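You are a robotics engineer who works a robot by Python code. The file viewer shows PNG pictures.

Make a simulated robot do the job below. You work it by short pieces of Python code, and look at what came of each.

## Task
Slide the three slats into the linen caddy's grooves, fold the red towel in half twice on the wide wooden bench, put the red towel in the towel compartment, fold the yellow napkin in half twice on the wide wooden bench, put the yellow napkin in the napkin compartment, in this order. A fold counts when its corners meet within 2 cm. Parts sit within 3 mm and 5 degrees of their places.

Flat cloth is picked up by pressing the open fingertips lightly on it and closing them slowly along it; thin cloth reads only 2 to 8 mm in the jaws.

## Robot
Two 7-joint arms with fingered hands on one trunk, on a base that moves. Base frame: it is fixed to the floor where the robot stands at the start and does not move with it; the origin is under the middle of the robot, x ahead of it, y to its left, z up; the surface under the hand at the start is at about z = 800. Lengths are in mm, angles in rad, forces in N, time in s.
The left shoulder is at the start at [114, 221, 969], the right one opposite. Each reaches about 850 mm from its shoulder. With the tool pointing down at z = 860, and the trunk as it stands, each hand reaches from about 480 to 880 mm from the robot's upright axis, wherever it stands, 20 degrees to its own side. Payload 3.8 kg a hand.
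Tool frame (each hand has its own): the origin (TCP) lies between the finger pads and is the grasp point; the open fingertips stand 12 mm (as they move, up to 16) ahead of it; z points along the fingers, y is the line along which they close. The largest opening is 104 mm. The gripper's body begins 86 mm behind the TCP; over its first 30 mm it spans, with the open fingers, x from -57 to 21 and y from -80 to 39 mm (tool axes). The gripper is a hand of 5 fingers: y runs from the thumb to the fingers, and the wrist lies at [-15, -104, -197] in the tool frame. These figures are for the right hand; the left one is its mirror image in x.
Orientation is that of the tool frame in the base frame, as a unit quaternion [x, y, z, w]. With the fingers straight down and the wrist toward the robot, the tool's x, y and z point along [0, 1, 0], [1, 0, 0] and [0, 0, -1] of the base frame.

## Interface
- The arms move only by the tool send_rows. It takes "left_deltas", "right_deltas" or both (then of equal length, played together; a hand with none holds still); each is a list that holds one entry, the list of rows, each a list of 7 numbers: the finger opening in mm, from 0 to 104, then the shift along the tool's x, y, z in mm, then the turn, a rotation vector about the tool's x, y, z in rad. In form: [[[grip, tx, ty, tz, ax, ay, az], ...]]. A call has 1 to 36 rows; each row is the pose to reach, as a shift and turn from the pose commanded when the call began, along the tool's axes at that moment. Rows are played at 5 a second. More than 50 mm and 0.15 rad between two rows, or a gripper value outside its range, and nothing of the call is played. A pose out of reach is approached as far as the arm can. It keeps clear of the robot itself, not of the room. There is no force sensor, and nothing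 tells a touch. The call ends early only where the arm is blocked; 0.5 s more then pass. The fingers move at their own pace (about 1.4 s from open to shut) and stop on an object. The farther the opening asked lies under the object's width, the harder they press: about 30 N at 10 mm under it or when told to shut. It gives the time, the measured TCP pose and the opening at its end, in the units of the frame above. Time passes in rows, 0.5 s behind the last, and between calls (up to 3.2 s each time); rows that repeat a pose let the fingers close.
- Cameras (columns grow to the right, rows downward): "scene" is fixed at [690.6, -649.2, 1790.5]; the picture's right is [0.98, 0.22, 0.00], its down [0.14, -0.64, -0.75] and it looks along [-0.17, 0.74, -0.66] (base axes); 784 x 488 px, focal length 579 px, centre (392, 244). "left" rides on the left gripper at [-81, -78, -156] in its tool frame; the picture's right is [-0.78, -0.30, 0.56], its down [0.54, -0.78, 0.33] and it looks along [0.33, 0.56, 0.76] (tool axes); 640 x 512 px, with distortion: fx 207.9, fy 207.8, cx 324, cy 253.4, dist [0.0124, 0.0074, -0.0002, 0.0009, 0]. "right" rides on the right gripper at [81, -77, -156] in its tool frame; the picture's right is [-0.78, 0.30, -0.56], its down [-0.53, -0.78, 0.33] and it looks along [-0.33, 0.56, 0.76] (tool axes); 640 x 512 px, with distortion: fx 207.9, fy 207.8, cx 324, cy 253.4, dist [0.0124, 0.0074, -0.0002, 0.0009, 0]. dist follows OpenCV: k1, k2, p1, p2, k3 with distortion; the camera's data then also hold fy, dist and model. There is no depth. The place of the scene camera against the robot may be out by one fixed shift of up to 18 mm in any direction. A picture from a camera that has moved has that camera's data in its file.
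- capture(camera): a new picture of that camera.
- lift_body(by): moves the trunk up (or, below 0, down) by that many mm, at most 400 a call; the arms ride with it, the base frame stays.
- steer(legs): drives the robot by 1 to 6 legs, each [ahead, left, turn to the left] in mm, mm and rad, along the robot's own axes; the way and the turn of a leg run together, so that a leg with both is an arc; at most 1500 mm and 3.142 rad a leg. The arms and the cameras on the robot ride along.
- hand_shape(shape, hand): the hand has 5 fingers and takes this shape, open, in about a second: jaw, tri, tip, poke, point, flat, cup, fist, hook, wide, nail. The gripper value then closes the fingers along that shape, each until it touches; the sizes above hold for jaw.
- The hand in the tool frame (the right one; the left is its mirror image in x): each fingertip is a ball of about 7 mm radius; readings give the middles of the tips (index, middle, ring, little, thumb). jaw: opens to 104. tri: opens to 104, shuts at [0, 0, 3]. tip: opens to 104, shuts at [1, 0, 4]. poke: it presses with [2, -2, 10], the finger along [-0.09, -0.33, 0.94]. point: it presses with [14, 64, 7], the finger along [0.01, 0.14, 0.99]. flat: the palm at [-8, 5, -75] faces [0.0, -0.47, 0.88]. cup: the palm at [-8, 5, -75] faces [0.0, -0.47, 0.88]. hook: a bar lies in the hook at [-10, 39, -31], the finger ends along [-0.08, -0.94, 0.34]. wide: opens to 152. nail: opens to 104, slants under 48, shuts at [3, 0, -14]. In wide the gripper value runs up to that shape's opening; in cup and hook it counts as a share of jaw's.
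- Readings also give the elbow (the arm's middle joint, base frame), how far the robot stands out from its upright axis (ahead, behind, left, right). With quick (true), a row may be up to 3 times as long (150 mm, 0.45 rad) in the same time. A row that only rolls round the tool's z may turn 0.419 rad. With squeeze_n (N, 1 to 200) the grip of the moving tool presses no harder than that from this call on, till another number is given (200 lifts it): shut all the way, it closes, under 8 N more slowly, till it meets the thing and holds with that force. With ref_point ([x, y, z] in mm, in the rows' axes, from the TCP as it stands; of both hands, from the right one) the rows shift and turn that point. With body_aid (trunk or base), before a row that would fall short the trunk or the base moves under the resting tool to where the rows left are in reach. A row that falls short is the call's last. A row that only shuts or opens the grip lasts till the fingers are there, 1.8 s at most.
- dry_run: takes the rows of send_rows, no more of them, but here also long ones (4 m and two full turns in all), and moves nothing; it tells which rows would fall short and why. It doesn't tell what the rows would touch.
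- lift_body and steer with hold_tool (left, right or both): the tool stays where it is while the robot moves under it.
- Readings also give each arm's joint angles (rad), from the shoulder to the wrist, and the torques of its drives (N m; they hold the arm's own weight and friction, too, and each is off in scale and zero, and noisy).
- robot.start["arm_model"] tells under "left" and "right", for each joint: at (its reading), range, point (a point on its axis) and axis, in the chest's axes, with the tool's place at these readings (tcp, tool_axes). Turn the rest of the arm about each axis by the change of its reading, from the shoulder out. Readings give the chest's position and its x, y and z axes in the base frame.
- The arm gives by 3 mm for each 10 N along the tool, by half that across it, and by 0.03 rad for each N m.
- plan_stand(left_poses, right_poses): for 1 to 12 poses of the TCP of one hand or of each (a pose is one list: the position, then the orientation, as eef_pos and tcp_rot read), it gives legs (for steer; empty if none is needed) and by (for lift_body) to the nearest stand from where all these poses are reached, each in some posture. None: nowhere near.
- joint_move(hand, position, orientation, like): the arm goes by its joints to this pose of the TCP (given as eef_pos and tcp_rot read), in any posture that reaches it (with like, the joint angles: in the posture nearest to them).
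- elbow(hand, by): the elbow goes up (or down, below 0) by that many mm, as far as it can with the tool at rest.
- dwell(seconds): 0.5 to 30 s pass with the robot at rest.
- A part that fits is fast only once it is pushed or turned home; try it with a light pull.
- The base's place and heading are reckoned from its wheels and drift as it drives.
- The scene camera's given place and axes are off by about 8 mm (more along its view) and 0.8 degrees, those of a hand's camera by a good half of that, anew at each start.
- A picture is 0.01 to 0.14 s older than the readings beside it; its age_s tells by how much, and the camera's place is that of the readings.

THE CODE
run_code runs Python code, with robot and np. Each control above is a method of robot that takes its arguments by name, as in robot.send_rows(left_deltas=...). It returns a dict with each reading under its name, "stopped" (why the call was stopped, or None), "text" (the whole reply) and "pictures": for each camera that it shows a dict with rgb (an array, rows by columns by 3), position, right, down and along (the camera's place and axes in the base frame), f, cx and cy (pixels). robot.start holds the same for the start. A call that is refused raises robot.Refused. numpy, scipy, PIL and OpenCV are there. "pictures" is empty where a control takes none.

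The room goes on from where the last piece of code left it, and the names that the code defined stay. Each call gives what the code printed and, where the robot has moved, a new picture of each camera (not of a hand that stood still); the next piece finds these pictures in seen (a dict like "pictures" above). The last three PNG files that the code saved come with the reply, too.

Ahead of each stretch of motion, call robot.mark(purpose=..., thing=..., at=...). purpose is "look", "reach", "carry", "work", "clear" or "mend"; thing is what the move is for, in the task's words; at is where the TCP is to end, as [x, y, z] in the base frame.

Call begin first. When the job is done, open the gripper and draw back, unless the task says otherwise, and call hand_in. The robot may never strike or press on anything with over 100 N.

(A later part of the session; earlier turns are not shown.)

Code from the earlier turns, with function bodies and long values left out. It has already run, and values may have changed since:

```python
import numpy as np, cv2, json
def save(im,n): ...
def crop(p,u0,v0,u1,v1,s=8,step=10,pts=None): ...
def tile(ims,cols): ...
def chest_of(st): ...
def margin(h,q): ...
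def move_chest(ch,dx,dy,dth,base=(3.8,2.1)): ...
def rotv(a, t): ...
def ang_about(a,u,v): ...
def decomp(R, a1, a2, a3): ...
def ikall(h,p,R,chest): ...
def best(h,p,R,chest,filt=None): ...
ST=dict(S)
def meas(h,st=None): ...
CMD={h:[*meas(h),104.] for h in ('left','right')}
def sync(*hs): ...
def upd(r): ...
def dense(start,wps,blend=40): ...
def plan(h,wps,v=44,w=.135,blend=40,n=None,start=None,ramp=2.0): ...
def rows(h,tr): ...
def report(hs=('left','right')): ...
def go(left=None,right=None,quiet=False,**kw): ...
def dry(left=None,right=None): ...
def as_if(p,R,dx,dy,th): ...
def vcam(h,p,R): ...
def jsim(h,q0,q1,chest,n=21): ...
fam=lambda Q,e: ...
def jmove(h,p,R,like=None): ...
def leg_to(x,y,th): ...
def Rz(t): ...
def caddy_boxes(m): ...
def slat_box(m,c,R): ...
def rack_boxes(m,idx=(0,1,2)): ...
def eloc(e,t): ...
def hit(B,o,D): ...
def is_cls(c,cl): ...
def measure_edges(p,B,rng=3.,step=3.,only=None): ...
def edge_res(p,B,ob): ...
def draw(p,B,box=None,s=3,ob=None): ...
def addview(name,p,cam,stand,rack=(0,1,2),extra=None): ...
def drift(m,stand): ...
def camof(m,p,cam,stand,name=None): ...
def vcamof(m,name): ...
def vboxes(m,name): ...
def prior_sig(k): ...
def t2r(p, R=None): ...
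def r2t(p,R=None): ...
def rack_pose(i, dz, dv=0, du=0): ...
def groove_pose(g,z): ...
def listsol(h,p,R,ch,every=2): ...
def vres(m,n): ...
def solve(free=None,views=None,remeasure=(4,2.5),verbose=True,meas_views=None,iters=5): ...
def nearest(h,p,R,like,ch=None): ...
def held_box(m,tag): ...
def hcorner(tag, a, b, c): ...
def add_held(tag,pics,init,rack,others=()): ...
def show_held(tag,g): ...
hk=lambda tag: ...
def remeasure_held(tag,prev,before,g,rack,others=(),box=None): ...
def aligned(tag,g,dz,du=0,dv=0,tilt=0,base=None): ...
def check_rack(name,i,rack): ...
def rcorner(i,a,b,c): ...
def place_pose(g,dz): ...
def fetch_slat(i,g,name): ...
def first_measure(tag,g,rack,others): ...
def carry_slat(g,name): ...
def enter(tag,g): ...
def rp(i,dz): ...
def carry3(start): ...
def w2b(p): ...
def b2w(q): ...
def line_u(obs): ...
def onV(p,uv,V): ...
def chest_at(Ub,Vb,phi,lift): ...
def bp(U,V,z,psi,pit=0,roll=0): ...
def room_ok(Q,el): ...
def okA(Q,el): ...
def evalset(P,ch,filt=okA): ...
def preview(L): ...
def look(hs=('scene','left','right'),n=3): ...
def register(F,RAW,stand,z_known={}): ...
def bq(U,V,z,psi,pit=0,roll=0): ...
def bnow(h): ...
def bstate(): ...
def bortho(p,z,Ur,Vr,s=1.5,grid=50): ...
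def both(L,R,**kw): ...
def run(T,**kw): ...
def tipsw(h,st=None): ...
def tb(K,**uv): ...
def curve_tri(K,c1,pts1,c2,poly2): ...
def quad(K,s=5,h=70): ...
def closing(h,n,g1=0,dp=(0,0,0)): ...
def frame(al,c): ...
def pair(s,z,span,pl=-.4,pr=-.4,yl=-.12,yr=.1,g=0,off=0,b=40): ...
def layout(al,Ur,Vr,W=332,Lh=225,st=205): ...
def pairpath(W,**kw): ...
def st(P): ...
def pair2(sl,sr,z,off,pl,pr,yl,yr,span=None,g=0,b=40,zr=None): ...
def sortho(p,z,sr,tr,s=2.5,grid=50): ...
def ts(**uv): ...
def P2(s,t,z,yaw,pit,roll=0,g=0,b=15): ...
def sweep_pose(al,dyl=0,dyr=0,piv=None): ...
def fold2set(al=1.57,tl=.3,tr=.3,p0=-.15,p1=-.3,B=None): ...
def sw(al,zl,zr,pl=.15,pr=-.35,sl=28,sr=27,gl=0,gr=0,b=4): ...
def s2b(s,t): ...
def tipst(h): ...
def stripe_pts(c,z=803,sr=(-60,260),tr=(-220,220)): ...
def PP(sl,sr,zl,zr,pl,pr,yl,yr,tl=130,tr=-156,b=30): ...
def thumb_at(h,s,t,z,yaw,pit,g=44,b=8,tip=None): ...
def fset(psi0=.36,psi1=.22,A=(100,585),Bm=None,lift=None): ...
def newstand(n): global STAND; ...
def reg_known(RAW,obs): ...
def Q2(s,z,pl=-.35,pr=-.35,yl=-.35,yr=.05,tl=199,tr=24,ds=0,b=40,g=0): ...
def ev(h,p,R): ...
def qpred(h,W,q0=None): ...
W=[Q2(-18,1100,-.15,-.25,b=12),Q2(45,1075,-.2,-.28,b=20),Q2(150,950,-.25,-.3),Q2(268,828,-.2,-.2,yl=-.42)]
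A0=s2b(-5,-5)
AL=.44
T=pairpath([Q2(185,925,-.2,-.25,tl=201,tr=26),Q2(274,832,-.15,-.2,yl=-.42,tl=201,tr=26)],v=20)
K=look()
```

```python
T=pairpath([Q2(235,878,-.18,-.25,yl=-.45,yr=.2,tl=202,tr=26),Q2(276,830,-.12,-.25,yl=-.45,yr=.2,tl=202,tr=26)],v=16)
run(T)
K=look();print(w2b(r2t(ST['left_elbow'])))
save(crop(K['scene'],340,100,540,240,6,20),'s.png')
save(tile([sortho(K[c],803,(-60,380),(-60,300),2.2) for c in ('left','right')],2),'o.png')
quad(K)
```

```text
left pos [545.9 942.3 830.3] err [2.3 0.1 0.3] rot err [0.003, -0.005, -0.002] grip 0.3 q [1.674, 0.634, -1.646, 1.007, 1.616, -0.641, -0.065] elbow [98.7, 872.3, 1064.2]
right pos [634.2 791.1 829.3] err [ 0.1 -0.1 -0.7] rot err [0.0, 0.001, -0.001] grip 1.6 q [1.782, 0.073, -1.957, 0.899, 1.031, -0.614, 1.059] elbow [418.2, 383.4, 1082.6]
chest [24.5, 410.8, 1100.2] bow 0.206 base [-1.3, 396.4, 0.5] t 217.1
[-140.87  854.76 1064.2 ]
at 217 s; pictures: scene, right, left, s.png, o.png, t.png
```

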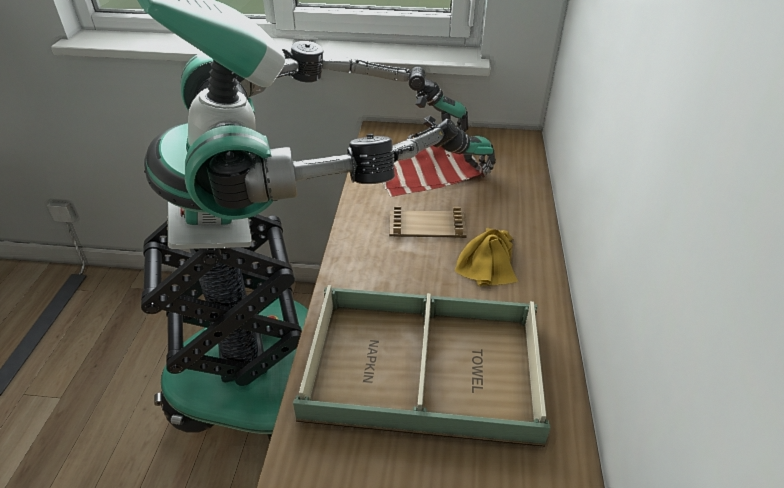

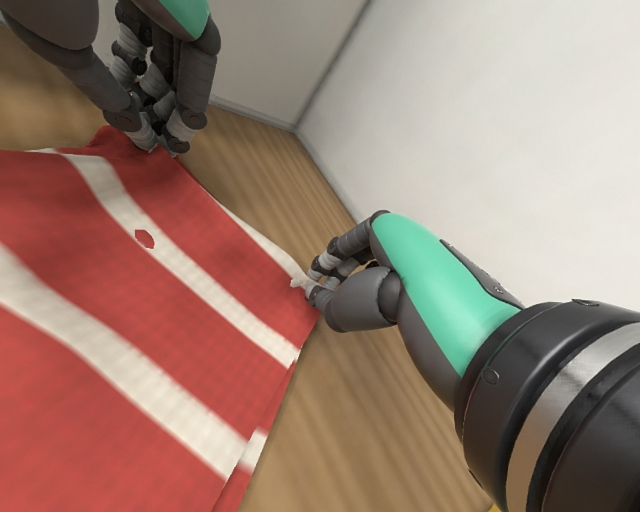

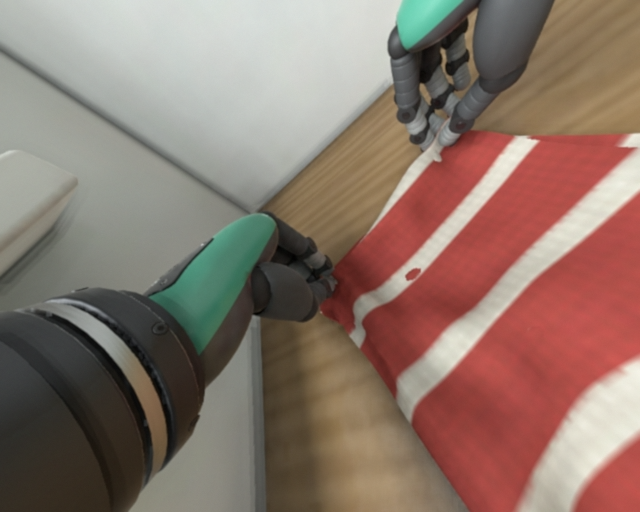

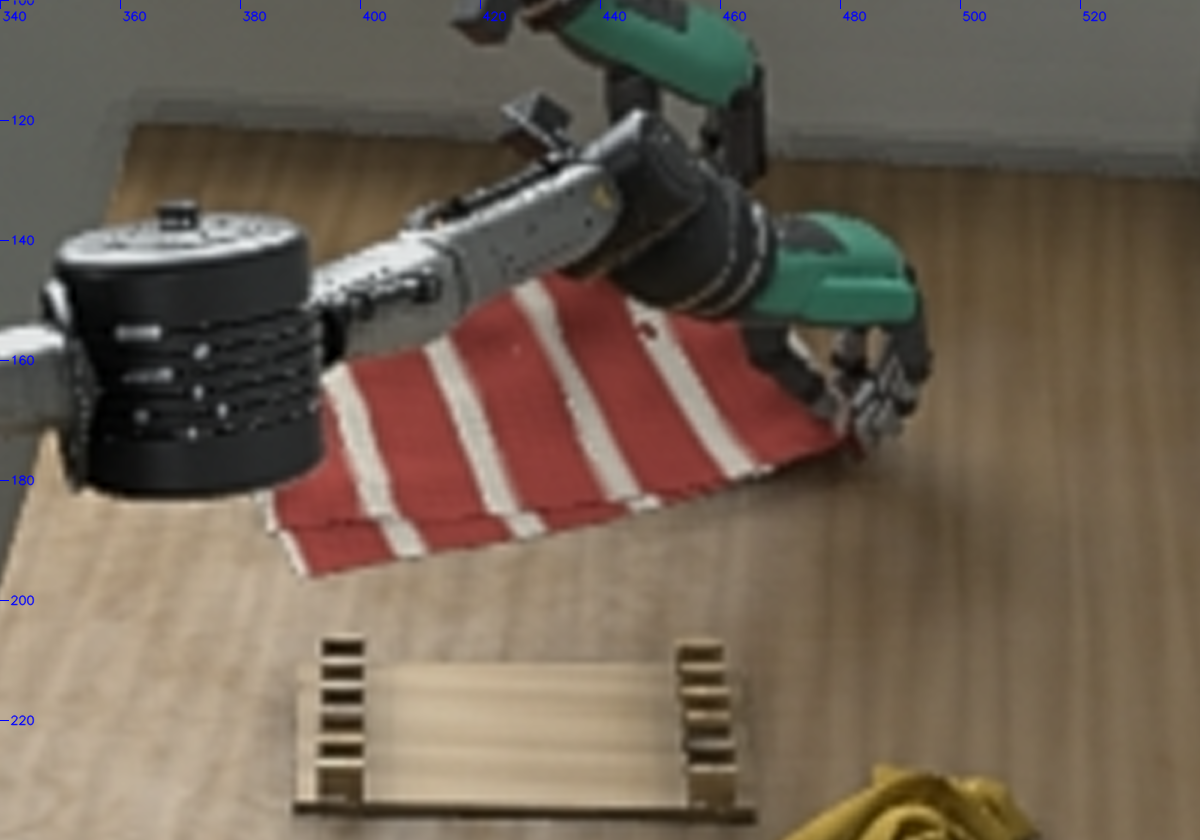

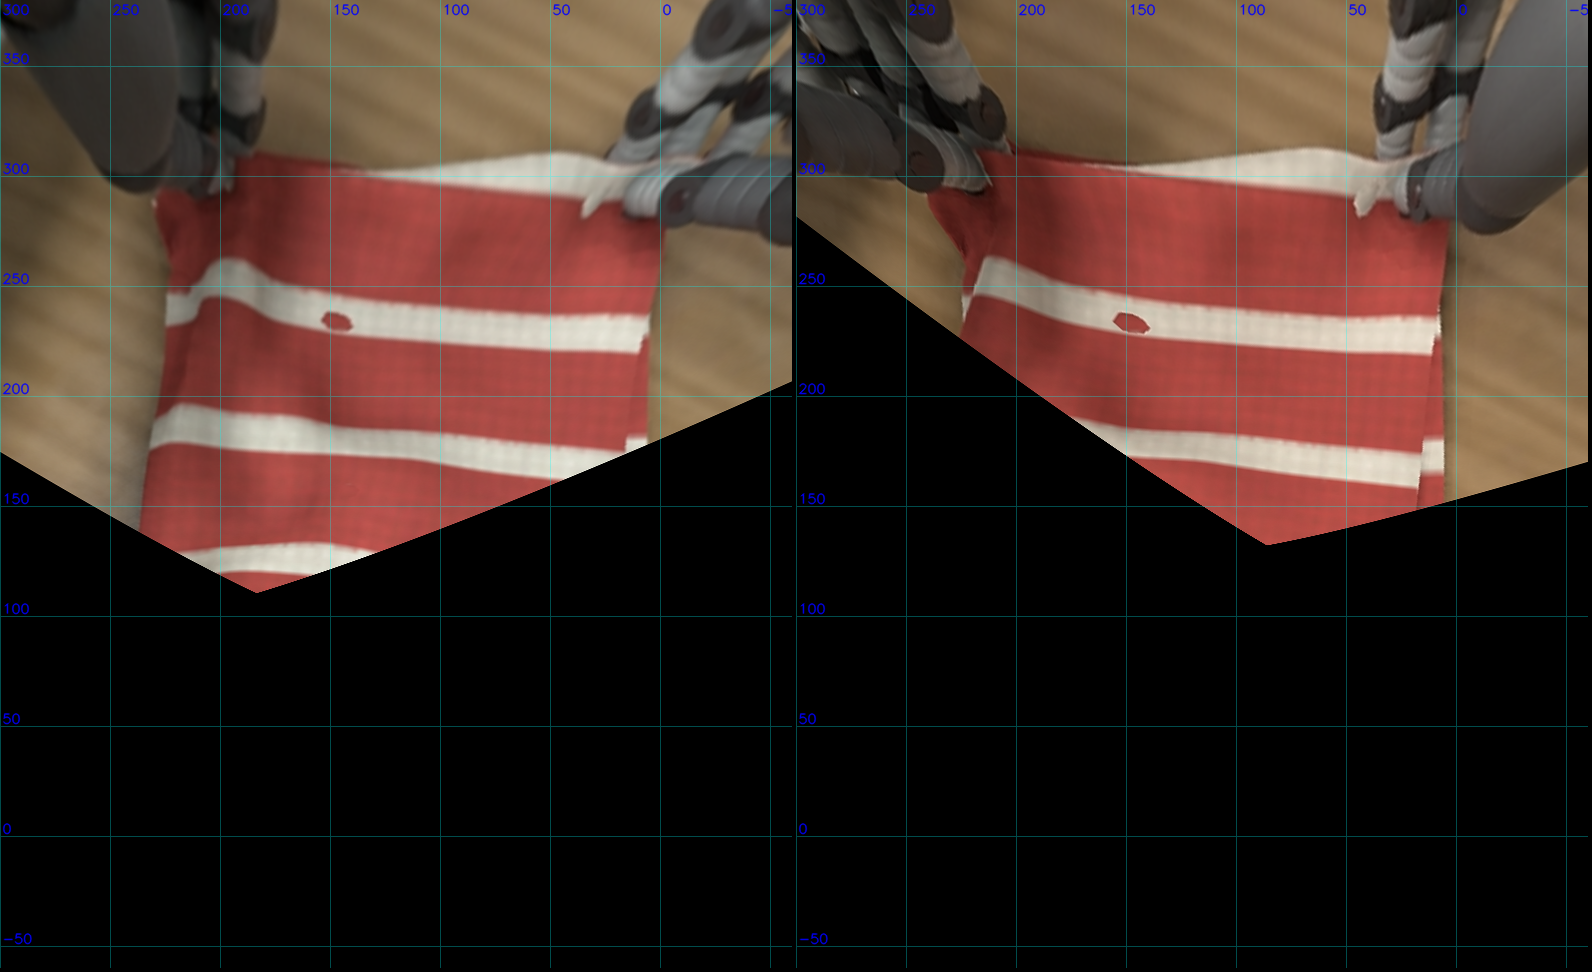

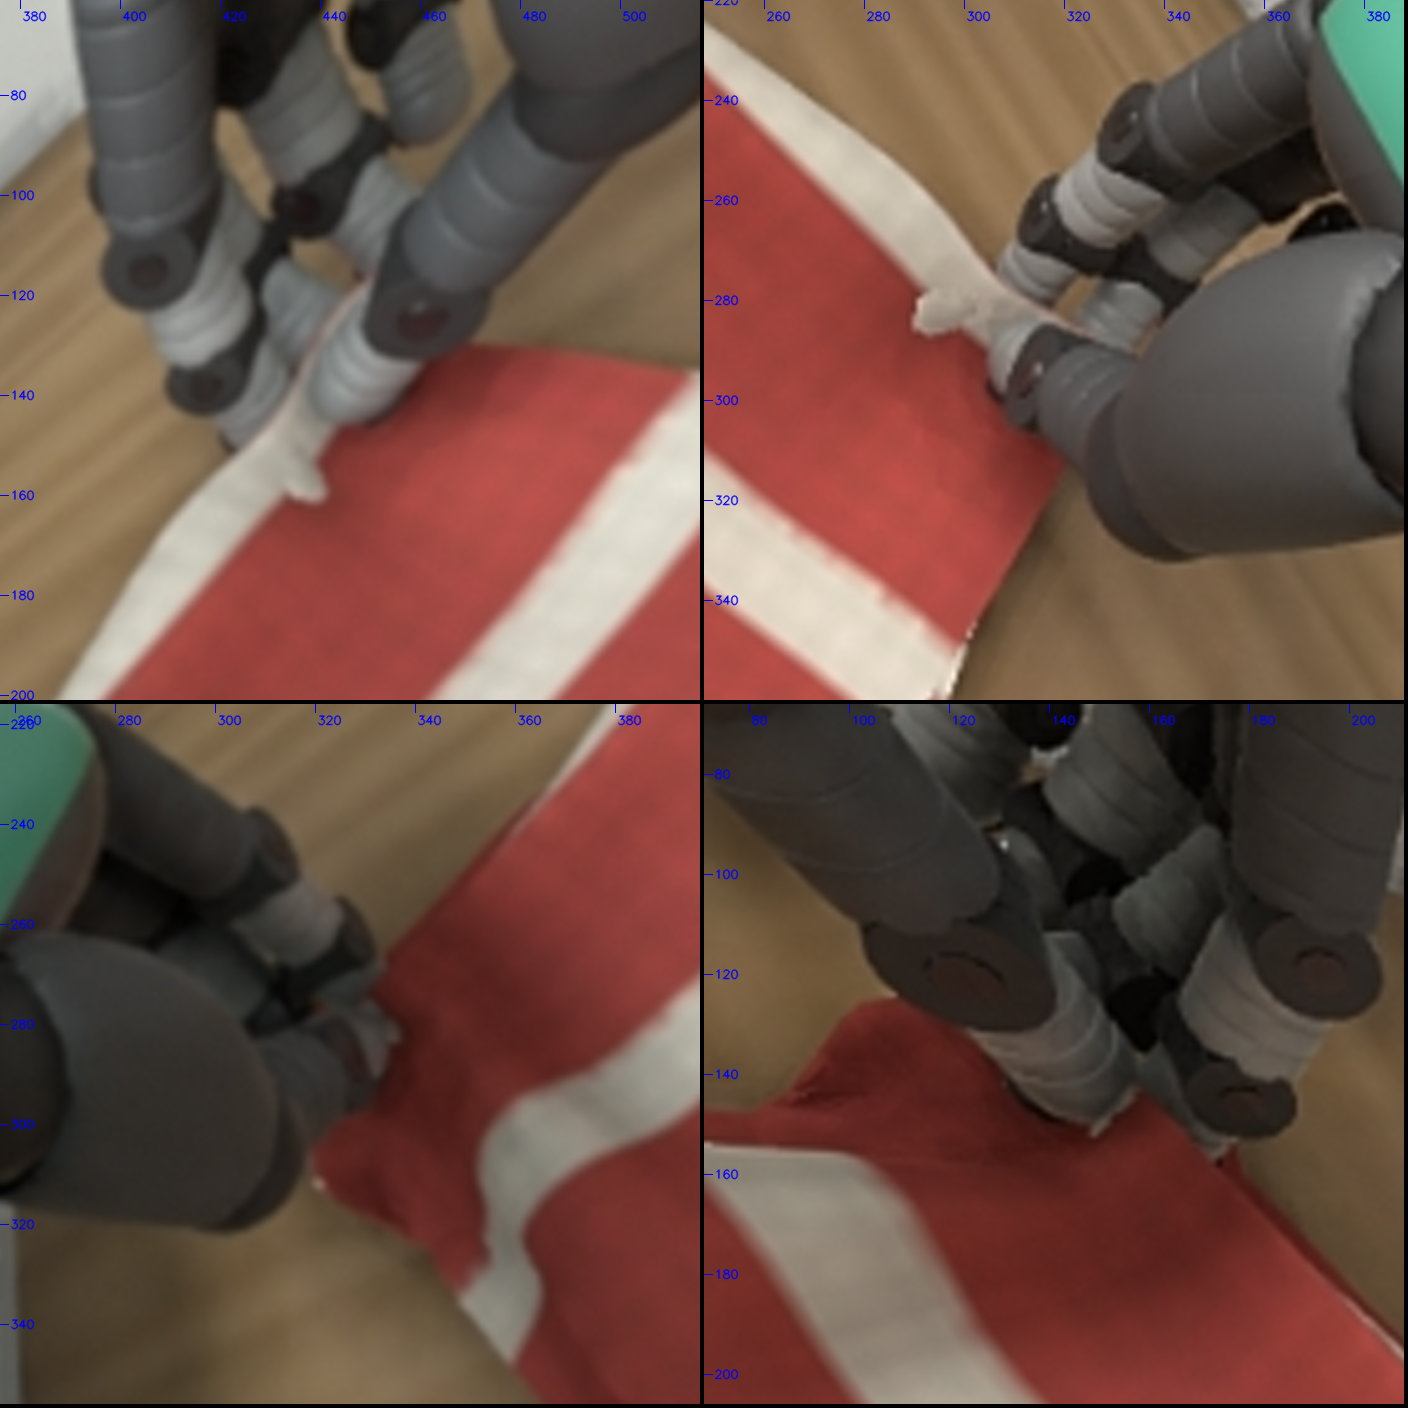

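```python
ch=chest_of(ST)
for s_ in (-45,-20,10):
    print(s_,[[round(float(best('left',*P2(s_,t_,822,y,-.4)[:2],ch,okA)[0]),2) for y in (-1.2,-.8,-.4,0)] for t_ in (190,110,30)])
V1=P2(15,185,895,-.45,-.15,g=30)
robot.mark(purpose='mend',thing='red towel',at=[float(x) for x in V1[0]])
L=plan('left',[P2(264,203,822,-.45,-.08,g=0)],n=2,ramp=.01)
L+=plan('left',[P2(270,203,824,-.45,-.08,g=38)],n=4,ramp=.01,start=L[-1])
L+=plan('left',[P2(268,208,870,-.45,-.1,g=38,b=25),P2(180,215,900,-.5,-.12,g=34,b=40),V1],v=32,start=L[-1])
for i in range(0,len(L),2):
    pl,Rl=L[i][:2];pr,Rr=CMD['right'][:2];print(int(np.linalg.norm(pl+Rl@[-81,-77,-156]-pr-Rr@[81,-77,-156])),end=' ')
for x in qpred('left',L)[::4]: print(x)
```

```text
-45 [[0.04, -1.0, -1.0, -1.0], [0.04, -1.0, -1.0, -1.0], [0.29, 0.11, 0.05, 0.14]]
-20 [[0.16, -1.0, -1.0, -1.0], [0.39, -1.0, 0.04, 0.05], [0.38, 0.19, 0.12, 0.2]]
10 [[0.42, 0.1, -1.0, 0.06], [0.5, 0.27, 0.13, 0.13], [0.49, 0.29, 0.21, 0.28]]
87 86 86 89 114 150 187 229 272 (array([ 1.7 ,  0.65, -1.7 ,  1.04,  1.63, -0.65, -0.04]), array([-143.,  860., 1070.]))
(array([ 1.7 ,  0.64, -1.69,  1.02,  1.63, -0.67, -0.04]), array([-141.,  858., 1069.]))
(array([ 1.76,  0.76, -1.65,  1.21,  1.57, -0.74,  0.04]), array([-170.,  878., 1087.]))
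(array([ 1.65,  1.13, -1.45,  1.83,  1.28, -0.84,  0.34]), array([-273.,  912., 1076.]))
(array([ 1.56,  1.38, -1.41,  2.31,  1.04, -0.89,  0.68]), array([-345.,  913., 1079.]))
at 217 s; pictures: none, as the robot has not moved
```

```python
def Pt(s,t,z,yaw,pit): return bp(*s2b(s,t),z,AL+yaw,pit)
for U,V,phi in ((-290,388,.4),(-290,388,.55),(-290,388,.7),(-290,350,.4),(-290,340,.55),(-260,340,.55),(-320,360,.4)):
    ch=chest_at(U,V,phi,100);o=[]
    for h,P in (('left',Pt(15,175,812,-1.45,0)),('left',Pt(15,90,812,-1.45,0)),('left',Pt(-15,185,822,-.4,-.45)),('left',Pt(300,200,812,-.42,0)),('left',Pt(305,222,815,-.9,-.3)),('right',Pt(276,26,830,.2,-.25))):
        m,q,e=best(h,*P,ch,okA);o.append((round(float(m),2),None if e is None or h=='right' else w2b(e)[1:].round().tolist()))
    print(U,V,phi,o)
```

```text
-290 388 0.4 [(0.61, [863.0, 939.0]), (0.7, [853.0, 941.0]), (-1.0, None), (0.02, [734.0, 1082.0]), (-1.0, None), (0.42, None)]
-290 388 0.55 [(0.69, [866.0, 966.0]), (0.85, [864.0, 1000.0]), (0.17, [849.0, 949.0]), (-1.0, None), (-1.0, None), (0.71, None)]
-290 388 0.7 [(0.91, [870.0, 1036.0]), (0.85, [848.0, 1036.0]), (0.28, [756.0, 853.0]), (-1.0, None), (-1.0, None), (0.93, None)]
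-290 350 0.4 [(0.8, [860.0, 1015.0]), (0.76, [839.0, 981.0]), (-1.0, None), (-1.0, None), (-1.0, None), (0.01, None)]
-290 340 0.55 [(0.86, [843.0, 1034.0]), (0.94, [830.0, 1035.0]), (0.26, [815.0, 981.0]), (-1.0, None), (-1.0, None), (0.42, None)]
-260 340 0.55 [(0.86, [849.0, 1039.0]), (0.81, [826.0, 990.0]), (-1.0, None), (-1.0, None), (-1.0, None), (0.6, None)]
-320 360 0.4 [(0.89, [869.0, 1031.0]), (0.87, [851.0, 1014.0]), (-1.0, None), (-1.0, None), (-1.0, None), (-1.0, None)]
at 217 s; pictures: none, as the robot has not moved
```

```python
K=look(n=4)
print(K.keys())
report()
```

```text
dict_keys(['scene', 'left', 'right'])
left pos [545.9 942.3 830.3] err [2.3 0.1 0.3] rot err [0.003, -0.005, -0.002] grip 0.3 q [1.674, 0.634, -1.646, 1.007, 1.616, -0.641, -0.065] elbow [98.7, 872.3, 1064.2]
right pos [634.2 791.1 829.3] err [ 0.1 -0.1 -0.7] rot err [0.0, 0.001, -0.001] grip 1.6 q [1.782, 0.073, -1.957, 0.899, 1.031, -0.614, 1.059] elbow [418.2, 383.4, 1082.6]
chest [24.5, 410.8, 1100.2] bow 0.206 base [-1.3, 396.4, 0.5] t 217.1
at 217 s; pictures: none, as the robot has not moved
```

```python
save(tile([cv2.resize(K['left']['rgb'],None,fx=1.5,fy=1.5,interpolation=cv2.INTER_CUBIC),cv2.resize(K['right']['rgb'],None,fx=1.5,fy=1.5,interpolation=cv2.INTER_CUBIC)],2),'a.png')
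save(cv2.resize(K['scene']['rgb'],None,fx=2,fy=2,interpolation=cv2.INTER_CUBIC),'b.png')
save(tile([sortho(K[c],804,(-60,400),(-60,290),1.8) for c in ('scene','left','right')],3),'c.png')
```

```text
at 217 s; pictures: a.png, b.png, c.png
```

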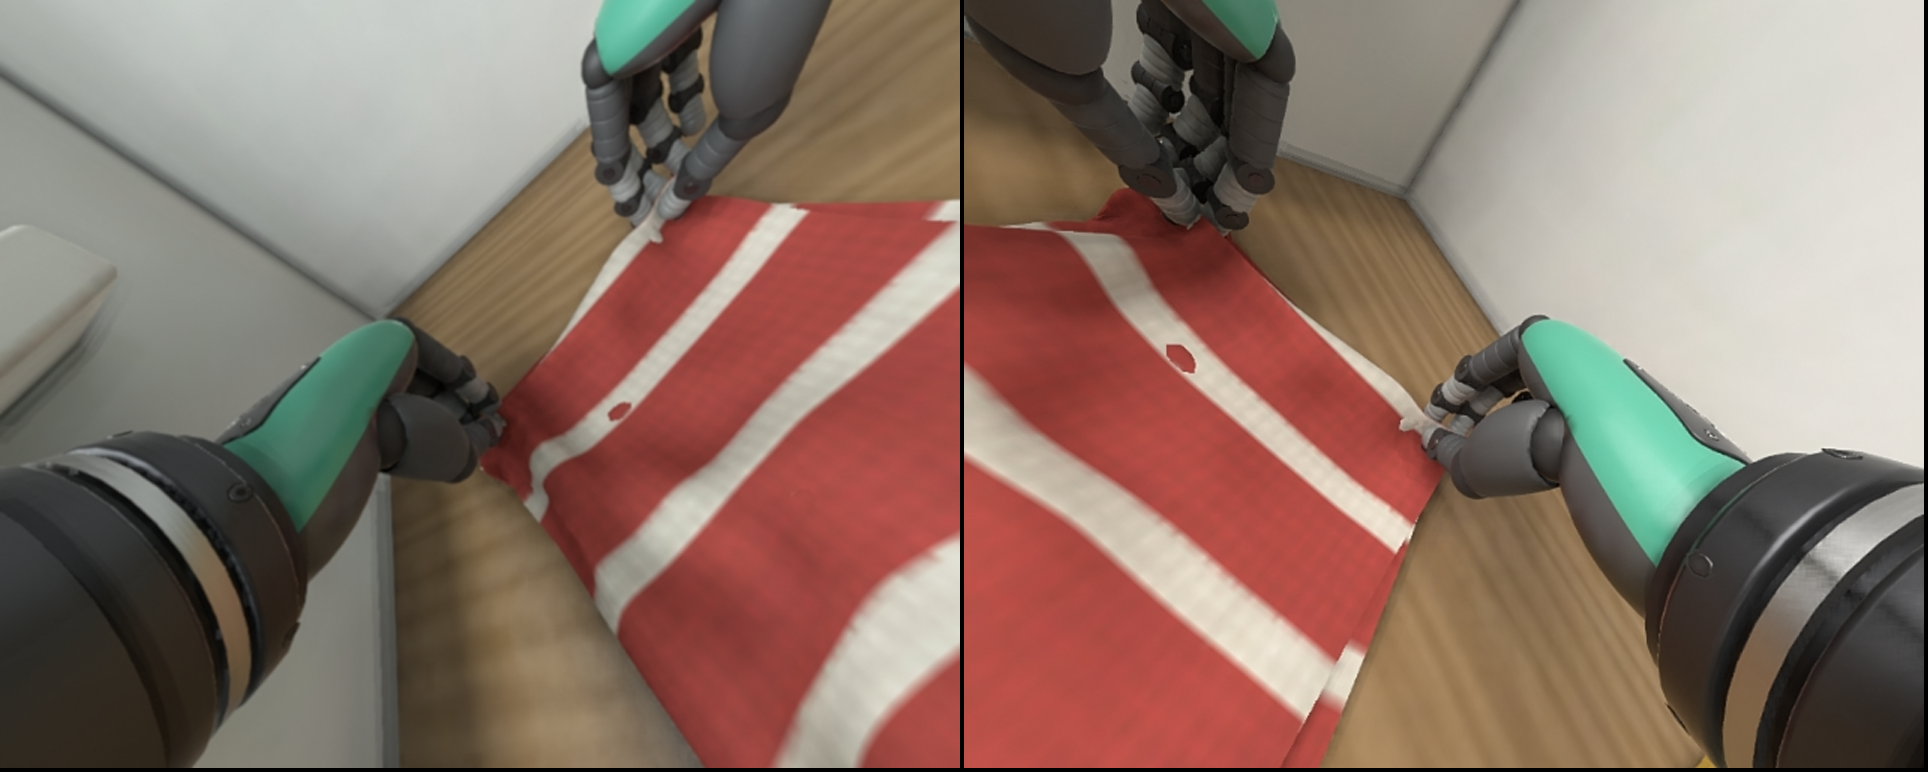

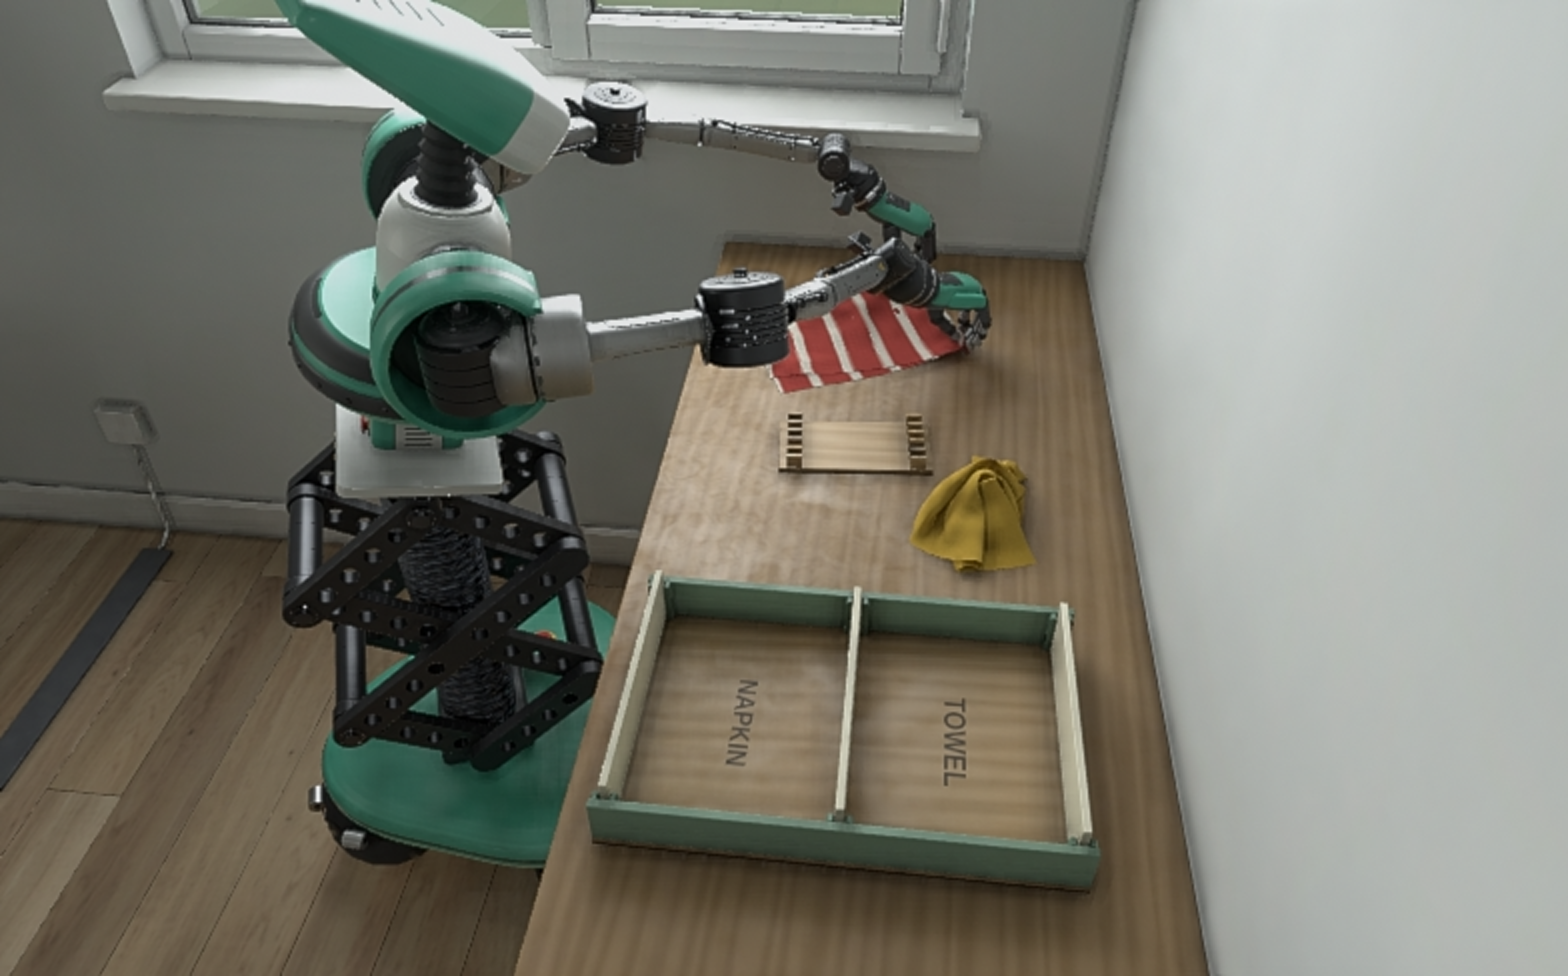

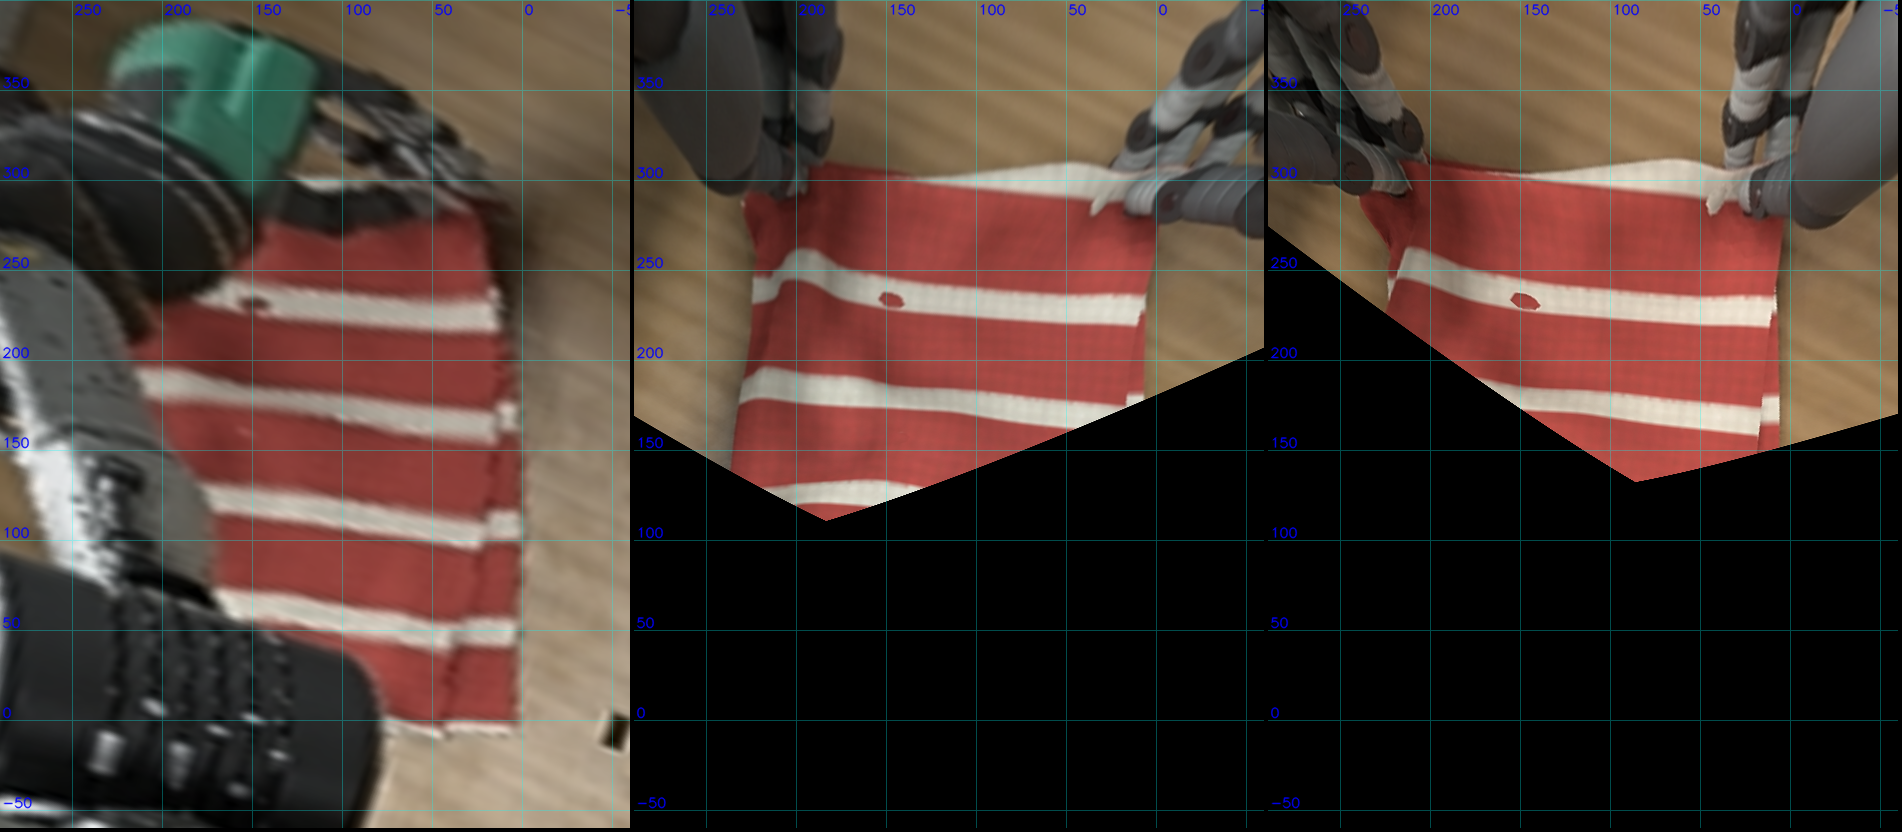

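```python
import linecache,os,glob
def show(x,d=0):
    if isinstance(x,(tuple,list)) and len(x)>=2 and isinstance(x[0],np.ndarray) and x[0].shape==(3,) and isinstance(x[1],np.ndarray) and x[1].shape==(3,3):
        p,R=r2t(x[0],x[1]);return st(w2b(p)).round().tolist()+[x[2] if len(x)>2 else None]
    if isinstance(x,(tuple,list)): return [show(y) for y in x[::max(1,len(x)//8)]]
    if isinstance(x,dict): return {k:show(v) for k,v in x.items()}
    return str(type(x))
for n in ['W','W1','W2','T','T1','V1','E1','L']:
    try: print(n,show(globals()[n]))
    except Exception as e: print(n,e)
for f in sorted(glob.glob('*.png'),key=os.path.getmtime): print(f,os.path.getmtime(f))
ks=sorted([k for k in linecache.cache if not k.startswith('/')]);print(ks[-30:],len(ks))
```

```text
W [[[3.0, 204.0, 1100.0, 0], [-11.0, 30.0, 1100.0, 0]], [[66.0, 199.0, 1075.0, 0], [52.0, 25.0, 1075.0, 0]], [[171.0, 191.0, 950.0, 0], [157.0, 16.0, 950.0, 0]], [[288.0, 182.0, 828.0, 0], [274.0, 7.0, 828.0, 0]]]
W1 [[182.0, 203.0, 935.0, 0], [332.0, -40.0, 935.0, 0]]
W2 [[113.0, 166.0, 848.0, 0], [262.0, -78.0, 848.0, 0]]
T {'left': [[206.0, 202.0, 902.0, 0.0], [214.0, 202.0, 895.0, 0.0], [226.0, 202.0, 885.0, 0.0], [237.0, 202.0, 875.0, 0.0], [246.0, 202.0, 865.0, 0.0], [256.0, 202.0, 854.0, 0.0], [266.0, 202.0, 842.0, 0.0], [274.0, 202.0, 833.0, 0.0], [276.0, 202.0, 830.0, 0.0]], 'right': [[207.0, 25.0, 901.0, 0.0], [215.0, 25.0, 894.0, 0.0], [227.0, 26.0, 884.0, 0.0], [238.0, 26.0, 874.0, 0.0], [248.0, 26.0, 862.0, 0.0], [258.0, 26.0, 851.0, 0.0], [267.0, 26.0, 841.0, 0.0], [274.0, 26.0, 833.0, 0.0], [276.0, 26.0, 830.0, 0.0]]}
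T1 {'left': [[101.0, 159.0, 825.0, 0.0], [101.0, 159.0, 822.0, 0.0], [101.0, 159.0, 818.0, 0.0], [101.0, 159.0, 814.0, 0.0], [101.0, 159.0, 812.0, 0.0]], 'right': [[251.0, -85.0, 826.0, 0.0], [251.0, -85.0, 822.0, 0.0], [251.0, -85.0, 816.0, 0.0], [251.0, -85.0, 812.0, 0.0], [251.0, -85.0, 809.0, 0.0]]}
V1 [15.0, 185.0, 895.0, 30]
E1 ["<class 'numpy.ndarray'>", [["<class 'float'>", "<class 'float'>"], ["<class 'float'>", "<class 'float'>"]]]
L [[270.0, 202.0, 826.0, 0.0], [266.0, 203.0, 822.0, 9.500000000000002], [268.0, 203.0, 824.0, 28.5], [270.0, 204.0, 832.0, 38.0], [250.0, 209.0, 876.0, 37.17794955966164], [193.0, 213.0, 894.0, 34.668925270897525], [133.0, 206.0, 899.0, 32.86869858543033], [74.0, 196.0, 897.0, 31.434349292715165], [22.0, 186.0, 895.0, 30.179293661589394]]
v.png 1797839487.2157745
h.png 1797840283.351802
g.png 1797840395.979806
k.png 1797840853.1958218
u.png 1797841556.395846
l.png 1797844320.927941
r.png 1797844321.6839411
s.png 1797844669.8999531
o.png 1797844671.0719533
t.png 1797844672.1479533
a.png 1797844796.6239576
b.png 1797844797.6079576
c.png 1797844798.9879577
['code72', 'code73', 'code74', 'code75', 'code76', 'code77', 'code78', 'code79', 'code8', 'code80', 'code81', 'code82', 'code83', 'code84', 'code85', 'code86', 'code87', 'code88', 'code89', 'code9', 'code90', 'code91', 'code92', 'code93', 'code94', 'code95', 'code96', 'code97', 'code98', 'code99'] 153
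at 217 s; pictures: none, as the robot has not moved
```

```python
ch=chest_of(ST)
def evp(h,s,t,z,yaw,pit,roll=0,c=None):
    m,q,e=best(h,*P2(s,t,z,yaw,pit,roll)[:2],ch if c is None else c,okA)
    return round(float(m),2),(None if e is None else w2b(r2t(e)).round().tolist())
for t_ in (180,120,60,20):
    print('R t',t_,[evp('right',12,t_,812,y,0) for y in (0,.4,.8,1.2,1.57)])
for t_ in (220,180,120,60):
    print('L t',t_,[evp('left',12,t_,812,y,0) for y in (0,-.4,-.8,-1.2,-1.57)])
print(ST['text'][:2500])
```

```text
R t 180 [(0.3, [93.0, 376.0, 1009.0]), (0.44, [116.0, 345.0, 1023.0]), (0.52, [125.0, 321.0, 1018.0]), (0.54, [129.0, 317.0, 1026.0]), (0.49, [125.0, 331.0, 1032.0])]
R t 120 [(0.51, [129.0, 328.0, 1046.0]), (0.64, [138.0, 290.0, 1026.0]), (0.72, [142.0, 265.0, 1018.0]), (0.74, [144.0, 262.0, 1026.0]), (0.68, [142.0, 277.0, 1032.0])]
R t 60 [(0.64, [146.0, 285.0, 1110.0]), (0.59, [151.0, 254.0, 1127.0]), (0.63, [155.0, 221.0, 1096.0]), (0.75, [155.0, 214.0, 1080.0]), (0.86, [152.0, 226.0, 1048.0])]
R t 20 [(0.54, [150.0, 254.0, 1134.0]), (0.51, [153.0, 215.0, 1130.0]), (0.56, [153.0, 189.0, 1117.0]), (0.69, [154.0, 183.0, 1098.0]), (0.86, [153.0, 194.0, 1063.0])]
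L t 220 [(0.23, [-327.0, 795.0, 856.0]), (0.3, [-347.0, 828.0, 887.0]), (0.42, [-314.0, 786.0, 850.0]), (0.58, [-319.0, 856.0, 916.0]), (0.46, [-288.0, 865.0, 930.0])]
L t 180 [(0.24, [-286.0, 709.0, 814.0]), (0.28, [-261.0, 652.0, 805.0]), (0.4, [-291.0, 762.0, 836.0]), (0.55, [-299.0, 850.0, 909.0]), (0.48, [-269.0, 857.0, 922.0])]
L t 120 [(0.29, [-253.0, 636.0, 805.0]), (0.3, [-246.0, 623.0, 806.0]), (0.4, [-267.0, 757.0, 836.0]), (0.54, [-264.0, 831.0, 892.0]), (0.6, [-240.0, 858.0, 934.0])]
L t 60 [(0.38, [-188.0, 849.0, 954.0]), (0.36, [-239.0, 698.0, 819.0]), (0.43, [-237.0, 746.0, 837.0]), (0.57, [-227.0, 817.0, 891.0]), (0.73, [-203.0, 862.0, 964.0])]
time: 217.1
left_eef_pos: [545.9, 942.3, 830.3]
left_tcp_rot: [0.674, 0.736, 0.047, 0.041]
left_grip_width: 0.3
left_shape: jaw
left_fingertips: [[-6.3, 10.7, 5.2], [9.7, -0.9, -0.3], [28.1, 2.0, -0.3], [42.2, 4.3, -11.4], [-0.5, 3.4, -1.1]]
left_joint angles: [1.674, 0.634, -1.646, 1.007, 1.616, -0.641, -0.065]
left_joint torques: [18.7, 0.32, 6.71, 0.21, 0.01, 0.98, -0.05]
left_elbow: [98.7, 872.3, 1064.2]
right_eef_pos: [634.2, 791.1, 829.3]
right_tcp_rot: [0.401, 0.908, 0.114, 0.05]
right_grip_width: 1.6
right_shape: jaw
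right_fingertips: [[8.4, 11.1, 5.2], [-11.1, 10.3, 3.6], [-27.0, 3.1, 0.2], [-42.4, 4.8, -12.3], [2.4, -1.3, 0.6]]
right_joint angles: [1.782, 0.073, -1.957, 0.899, 1.031, -0.614, 1.059]
right_joint torques: [19.23, 0.76, 5.88, -1.59, -0.56, 0.36, 0.22]
right_elbow: [418.2, 383.4, 1082.6]
left joints allow a turn about the tool's z of: [0.524, -1.571]
right joints allow a turn about the tool's z of: [0.698, -0.175]
trunk travel left (down, up): [-177.0, 280.0]
robot x, y, heading: [-1.3, 396.4, 0.5]
stands out: [793.0, 382.0, 434.0, 349.0]
chest position: [24.5, 410.8, 1100.2]
chest axes: [[0.857, 0.4729, -0.2046], [-0.4832, 0.8755, -0.0001], [0.1791, 0.0989, 0.9788]]
at 217 s; pictures: none, as the robot has not moved
```

```python
V1=P2(20,120,885,1.25,-.05,g=60)
robot.mark(purpose='mend',thing='red towel',at=[float(x) for x in V1[0]])
R_=plan('right',[P2(274,26,821,.17,-.12,g=0)],n=2,ramp=.01)
R_+=plan('right',[P2(279,26,822,.15,-.1,g=42)],n=5,ramp=.01,start=R_[-1])
R_+=plan('right',[P2(277,24,868,.2,-.1,g=44,b=25),P2(150,40,895,.65,-.08,g=50,b=60),V1],v=34,start=R_[-1])
pl,Rl=CMD['left'][:2];cl=pl+Rl@[-81,-77,-156]
print([ (int(np.linalg.norm(cl-p-R@[81,-77,-156])),int(np.linalg.norm(cl-p-R@[0,20,-110]))) for p,R,_ in R_[::2]],len(R_))
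for x in qpred('right',R_)[::4]: print(x)
```

```text
[(84, 191), (81, 196), (81, 197), (81, 199), (88, 194), (122, 156), (174, 125), (217, 105), (251, 117), (267, 137)] 19
(array([ 1.74,  0.04, -1.88,  0.81,  1.12, -0.68,  0.91]), array([ 124.,  346., 1074.]))
(array([ 1.72, -0.05, -1.83,  0.63,  1.26, -0.74,  0.74]), array([ 111.,  368., 1067.]))
(array([ 1.78, -0.02, -1.82,  0.68,  1.33, -0.77,  0.67]), array([ 116.,  361., 1085.]))
(array([ 1.86,  0.37, -1.72,  1.41,  1.33, -0.8 ,  0.53]), array([ 152.,  255., 1111.]))
(array([ 1.88,  0.38, -1.73,  1.63,  1.58, -0.75,  0.12]), array([ 152.,  251., 1117.]))
at 217 s; pictures: none, as the robot has not moved
```

```python
R_=plan('right',[P2(274,26,821,.21,-.13,g=0)],n=2,ramp=.01)
R_+=plan('right',[P2(279,26,822,.21,-.11,g=42)],n=5,ramp=.01,start=R_[-1])
R_+=plan('right',[P2(277,24,868,.25,-.1,g=44,b=25),P2(150,35,895,.65,-.08,g=50,b=60),V1],v=34,start=R_[-1])
run(dict(right=R_))
K=look(n=5)
save(cv2.resize(K['right']['rgb'],None,fx=2.5,fy=2.5,interpolation=cv2.INTER_CUBIC),'r.png')
save(tile([sortho(K[c],804,(-60,380),(-60,290),1.8) for c in ('scene','left','right')],3),'c.png')
```

```text
right pos [369.  739.9 885.4] err [ 2.8 -0.3  0.4] rot err [0.001, -0.007, 0.001] grip 59.2 q [1.775, 0.363, -1.613, 1.651, 1.559, -0.833, 0.003] elbow [449.9, 305.3, 1089.4]
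chest [24.4, 410.8, 1100.5] bow 0.206 base [-1.3, 396.4, 0.5] t 221.3
at 221 s; pictures: scene, right, r.png, c.png
```

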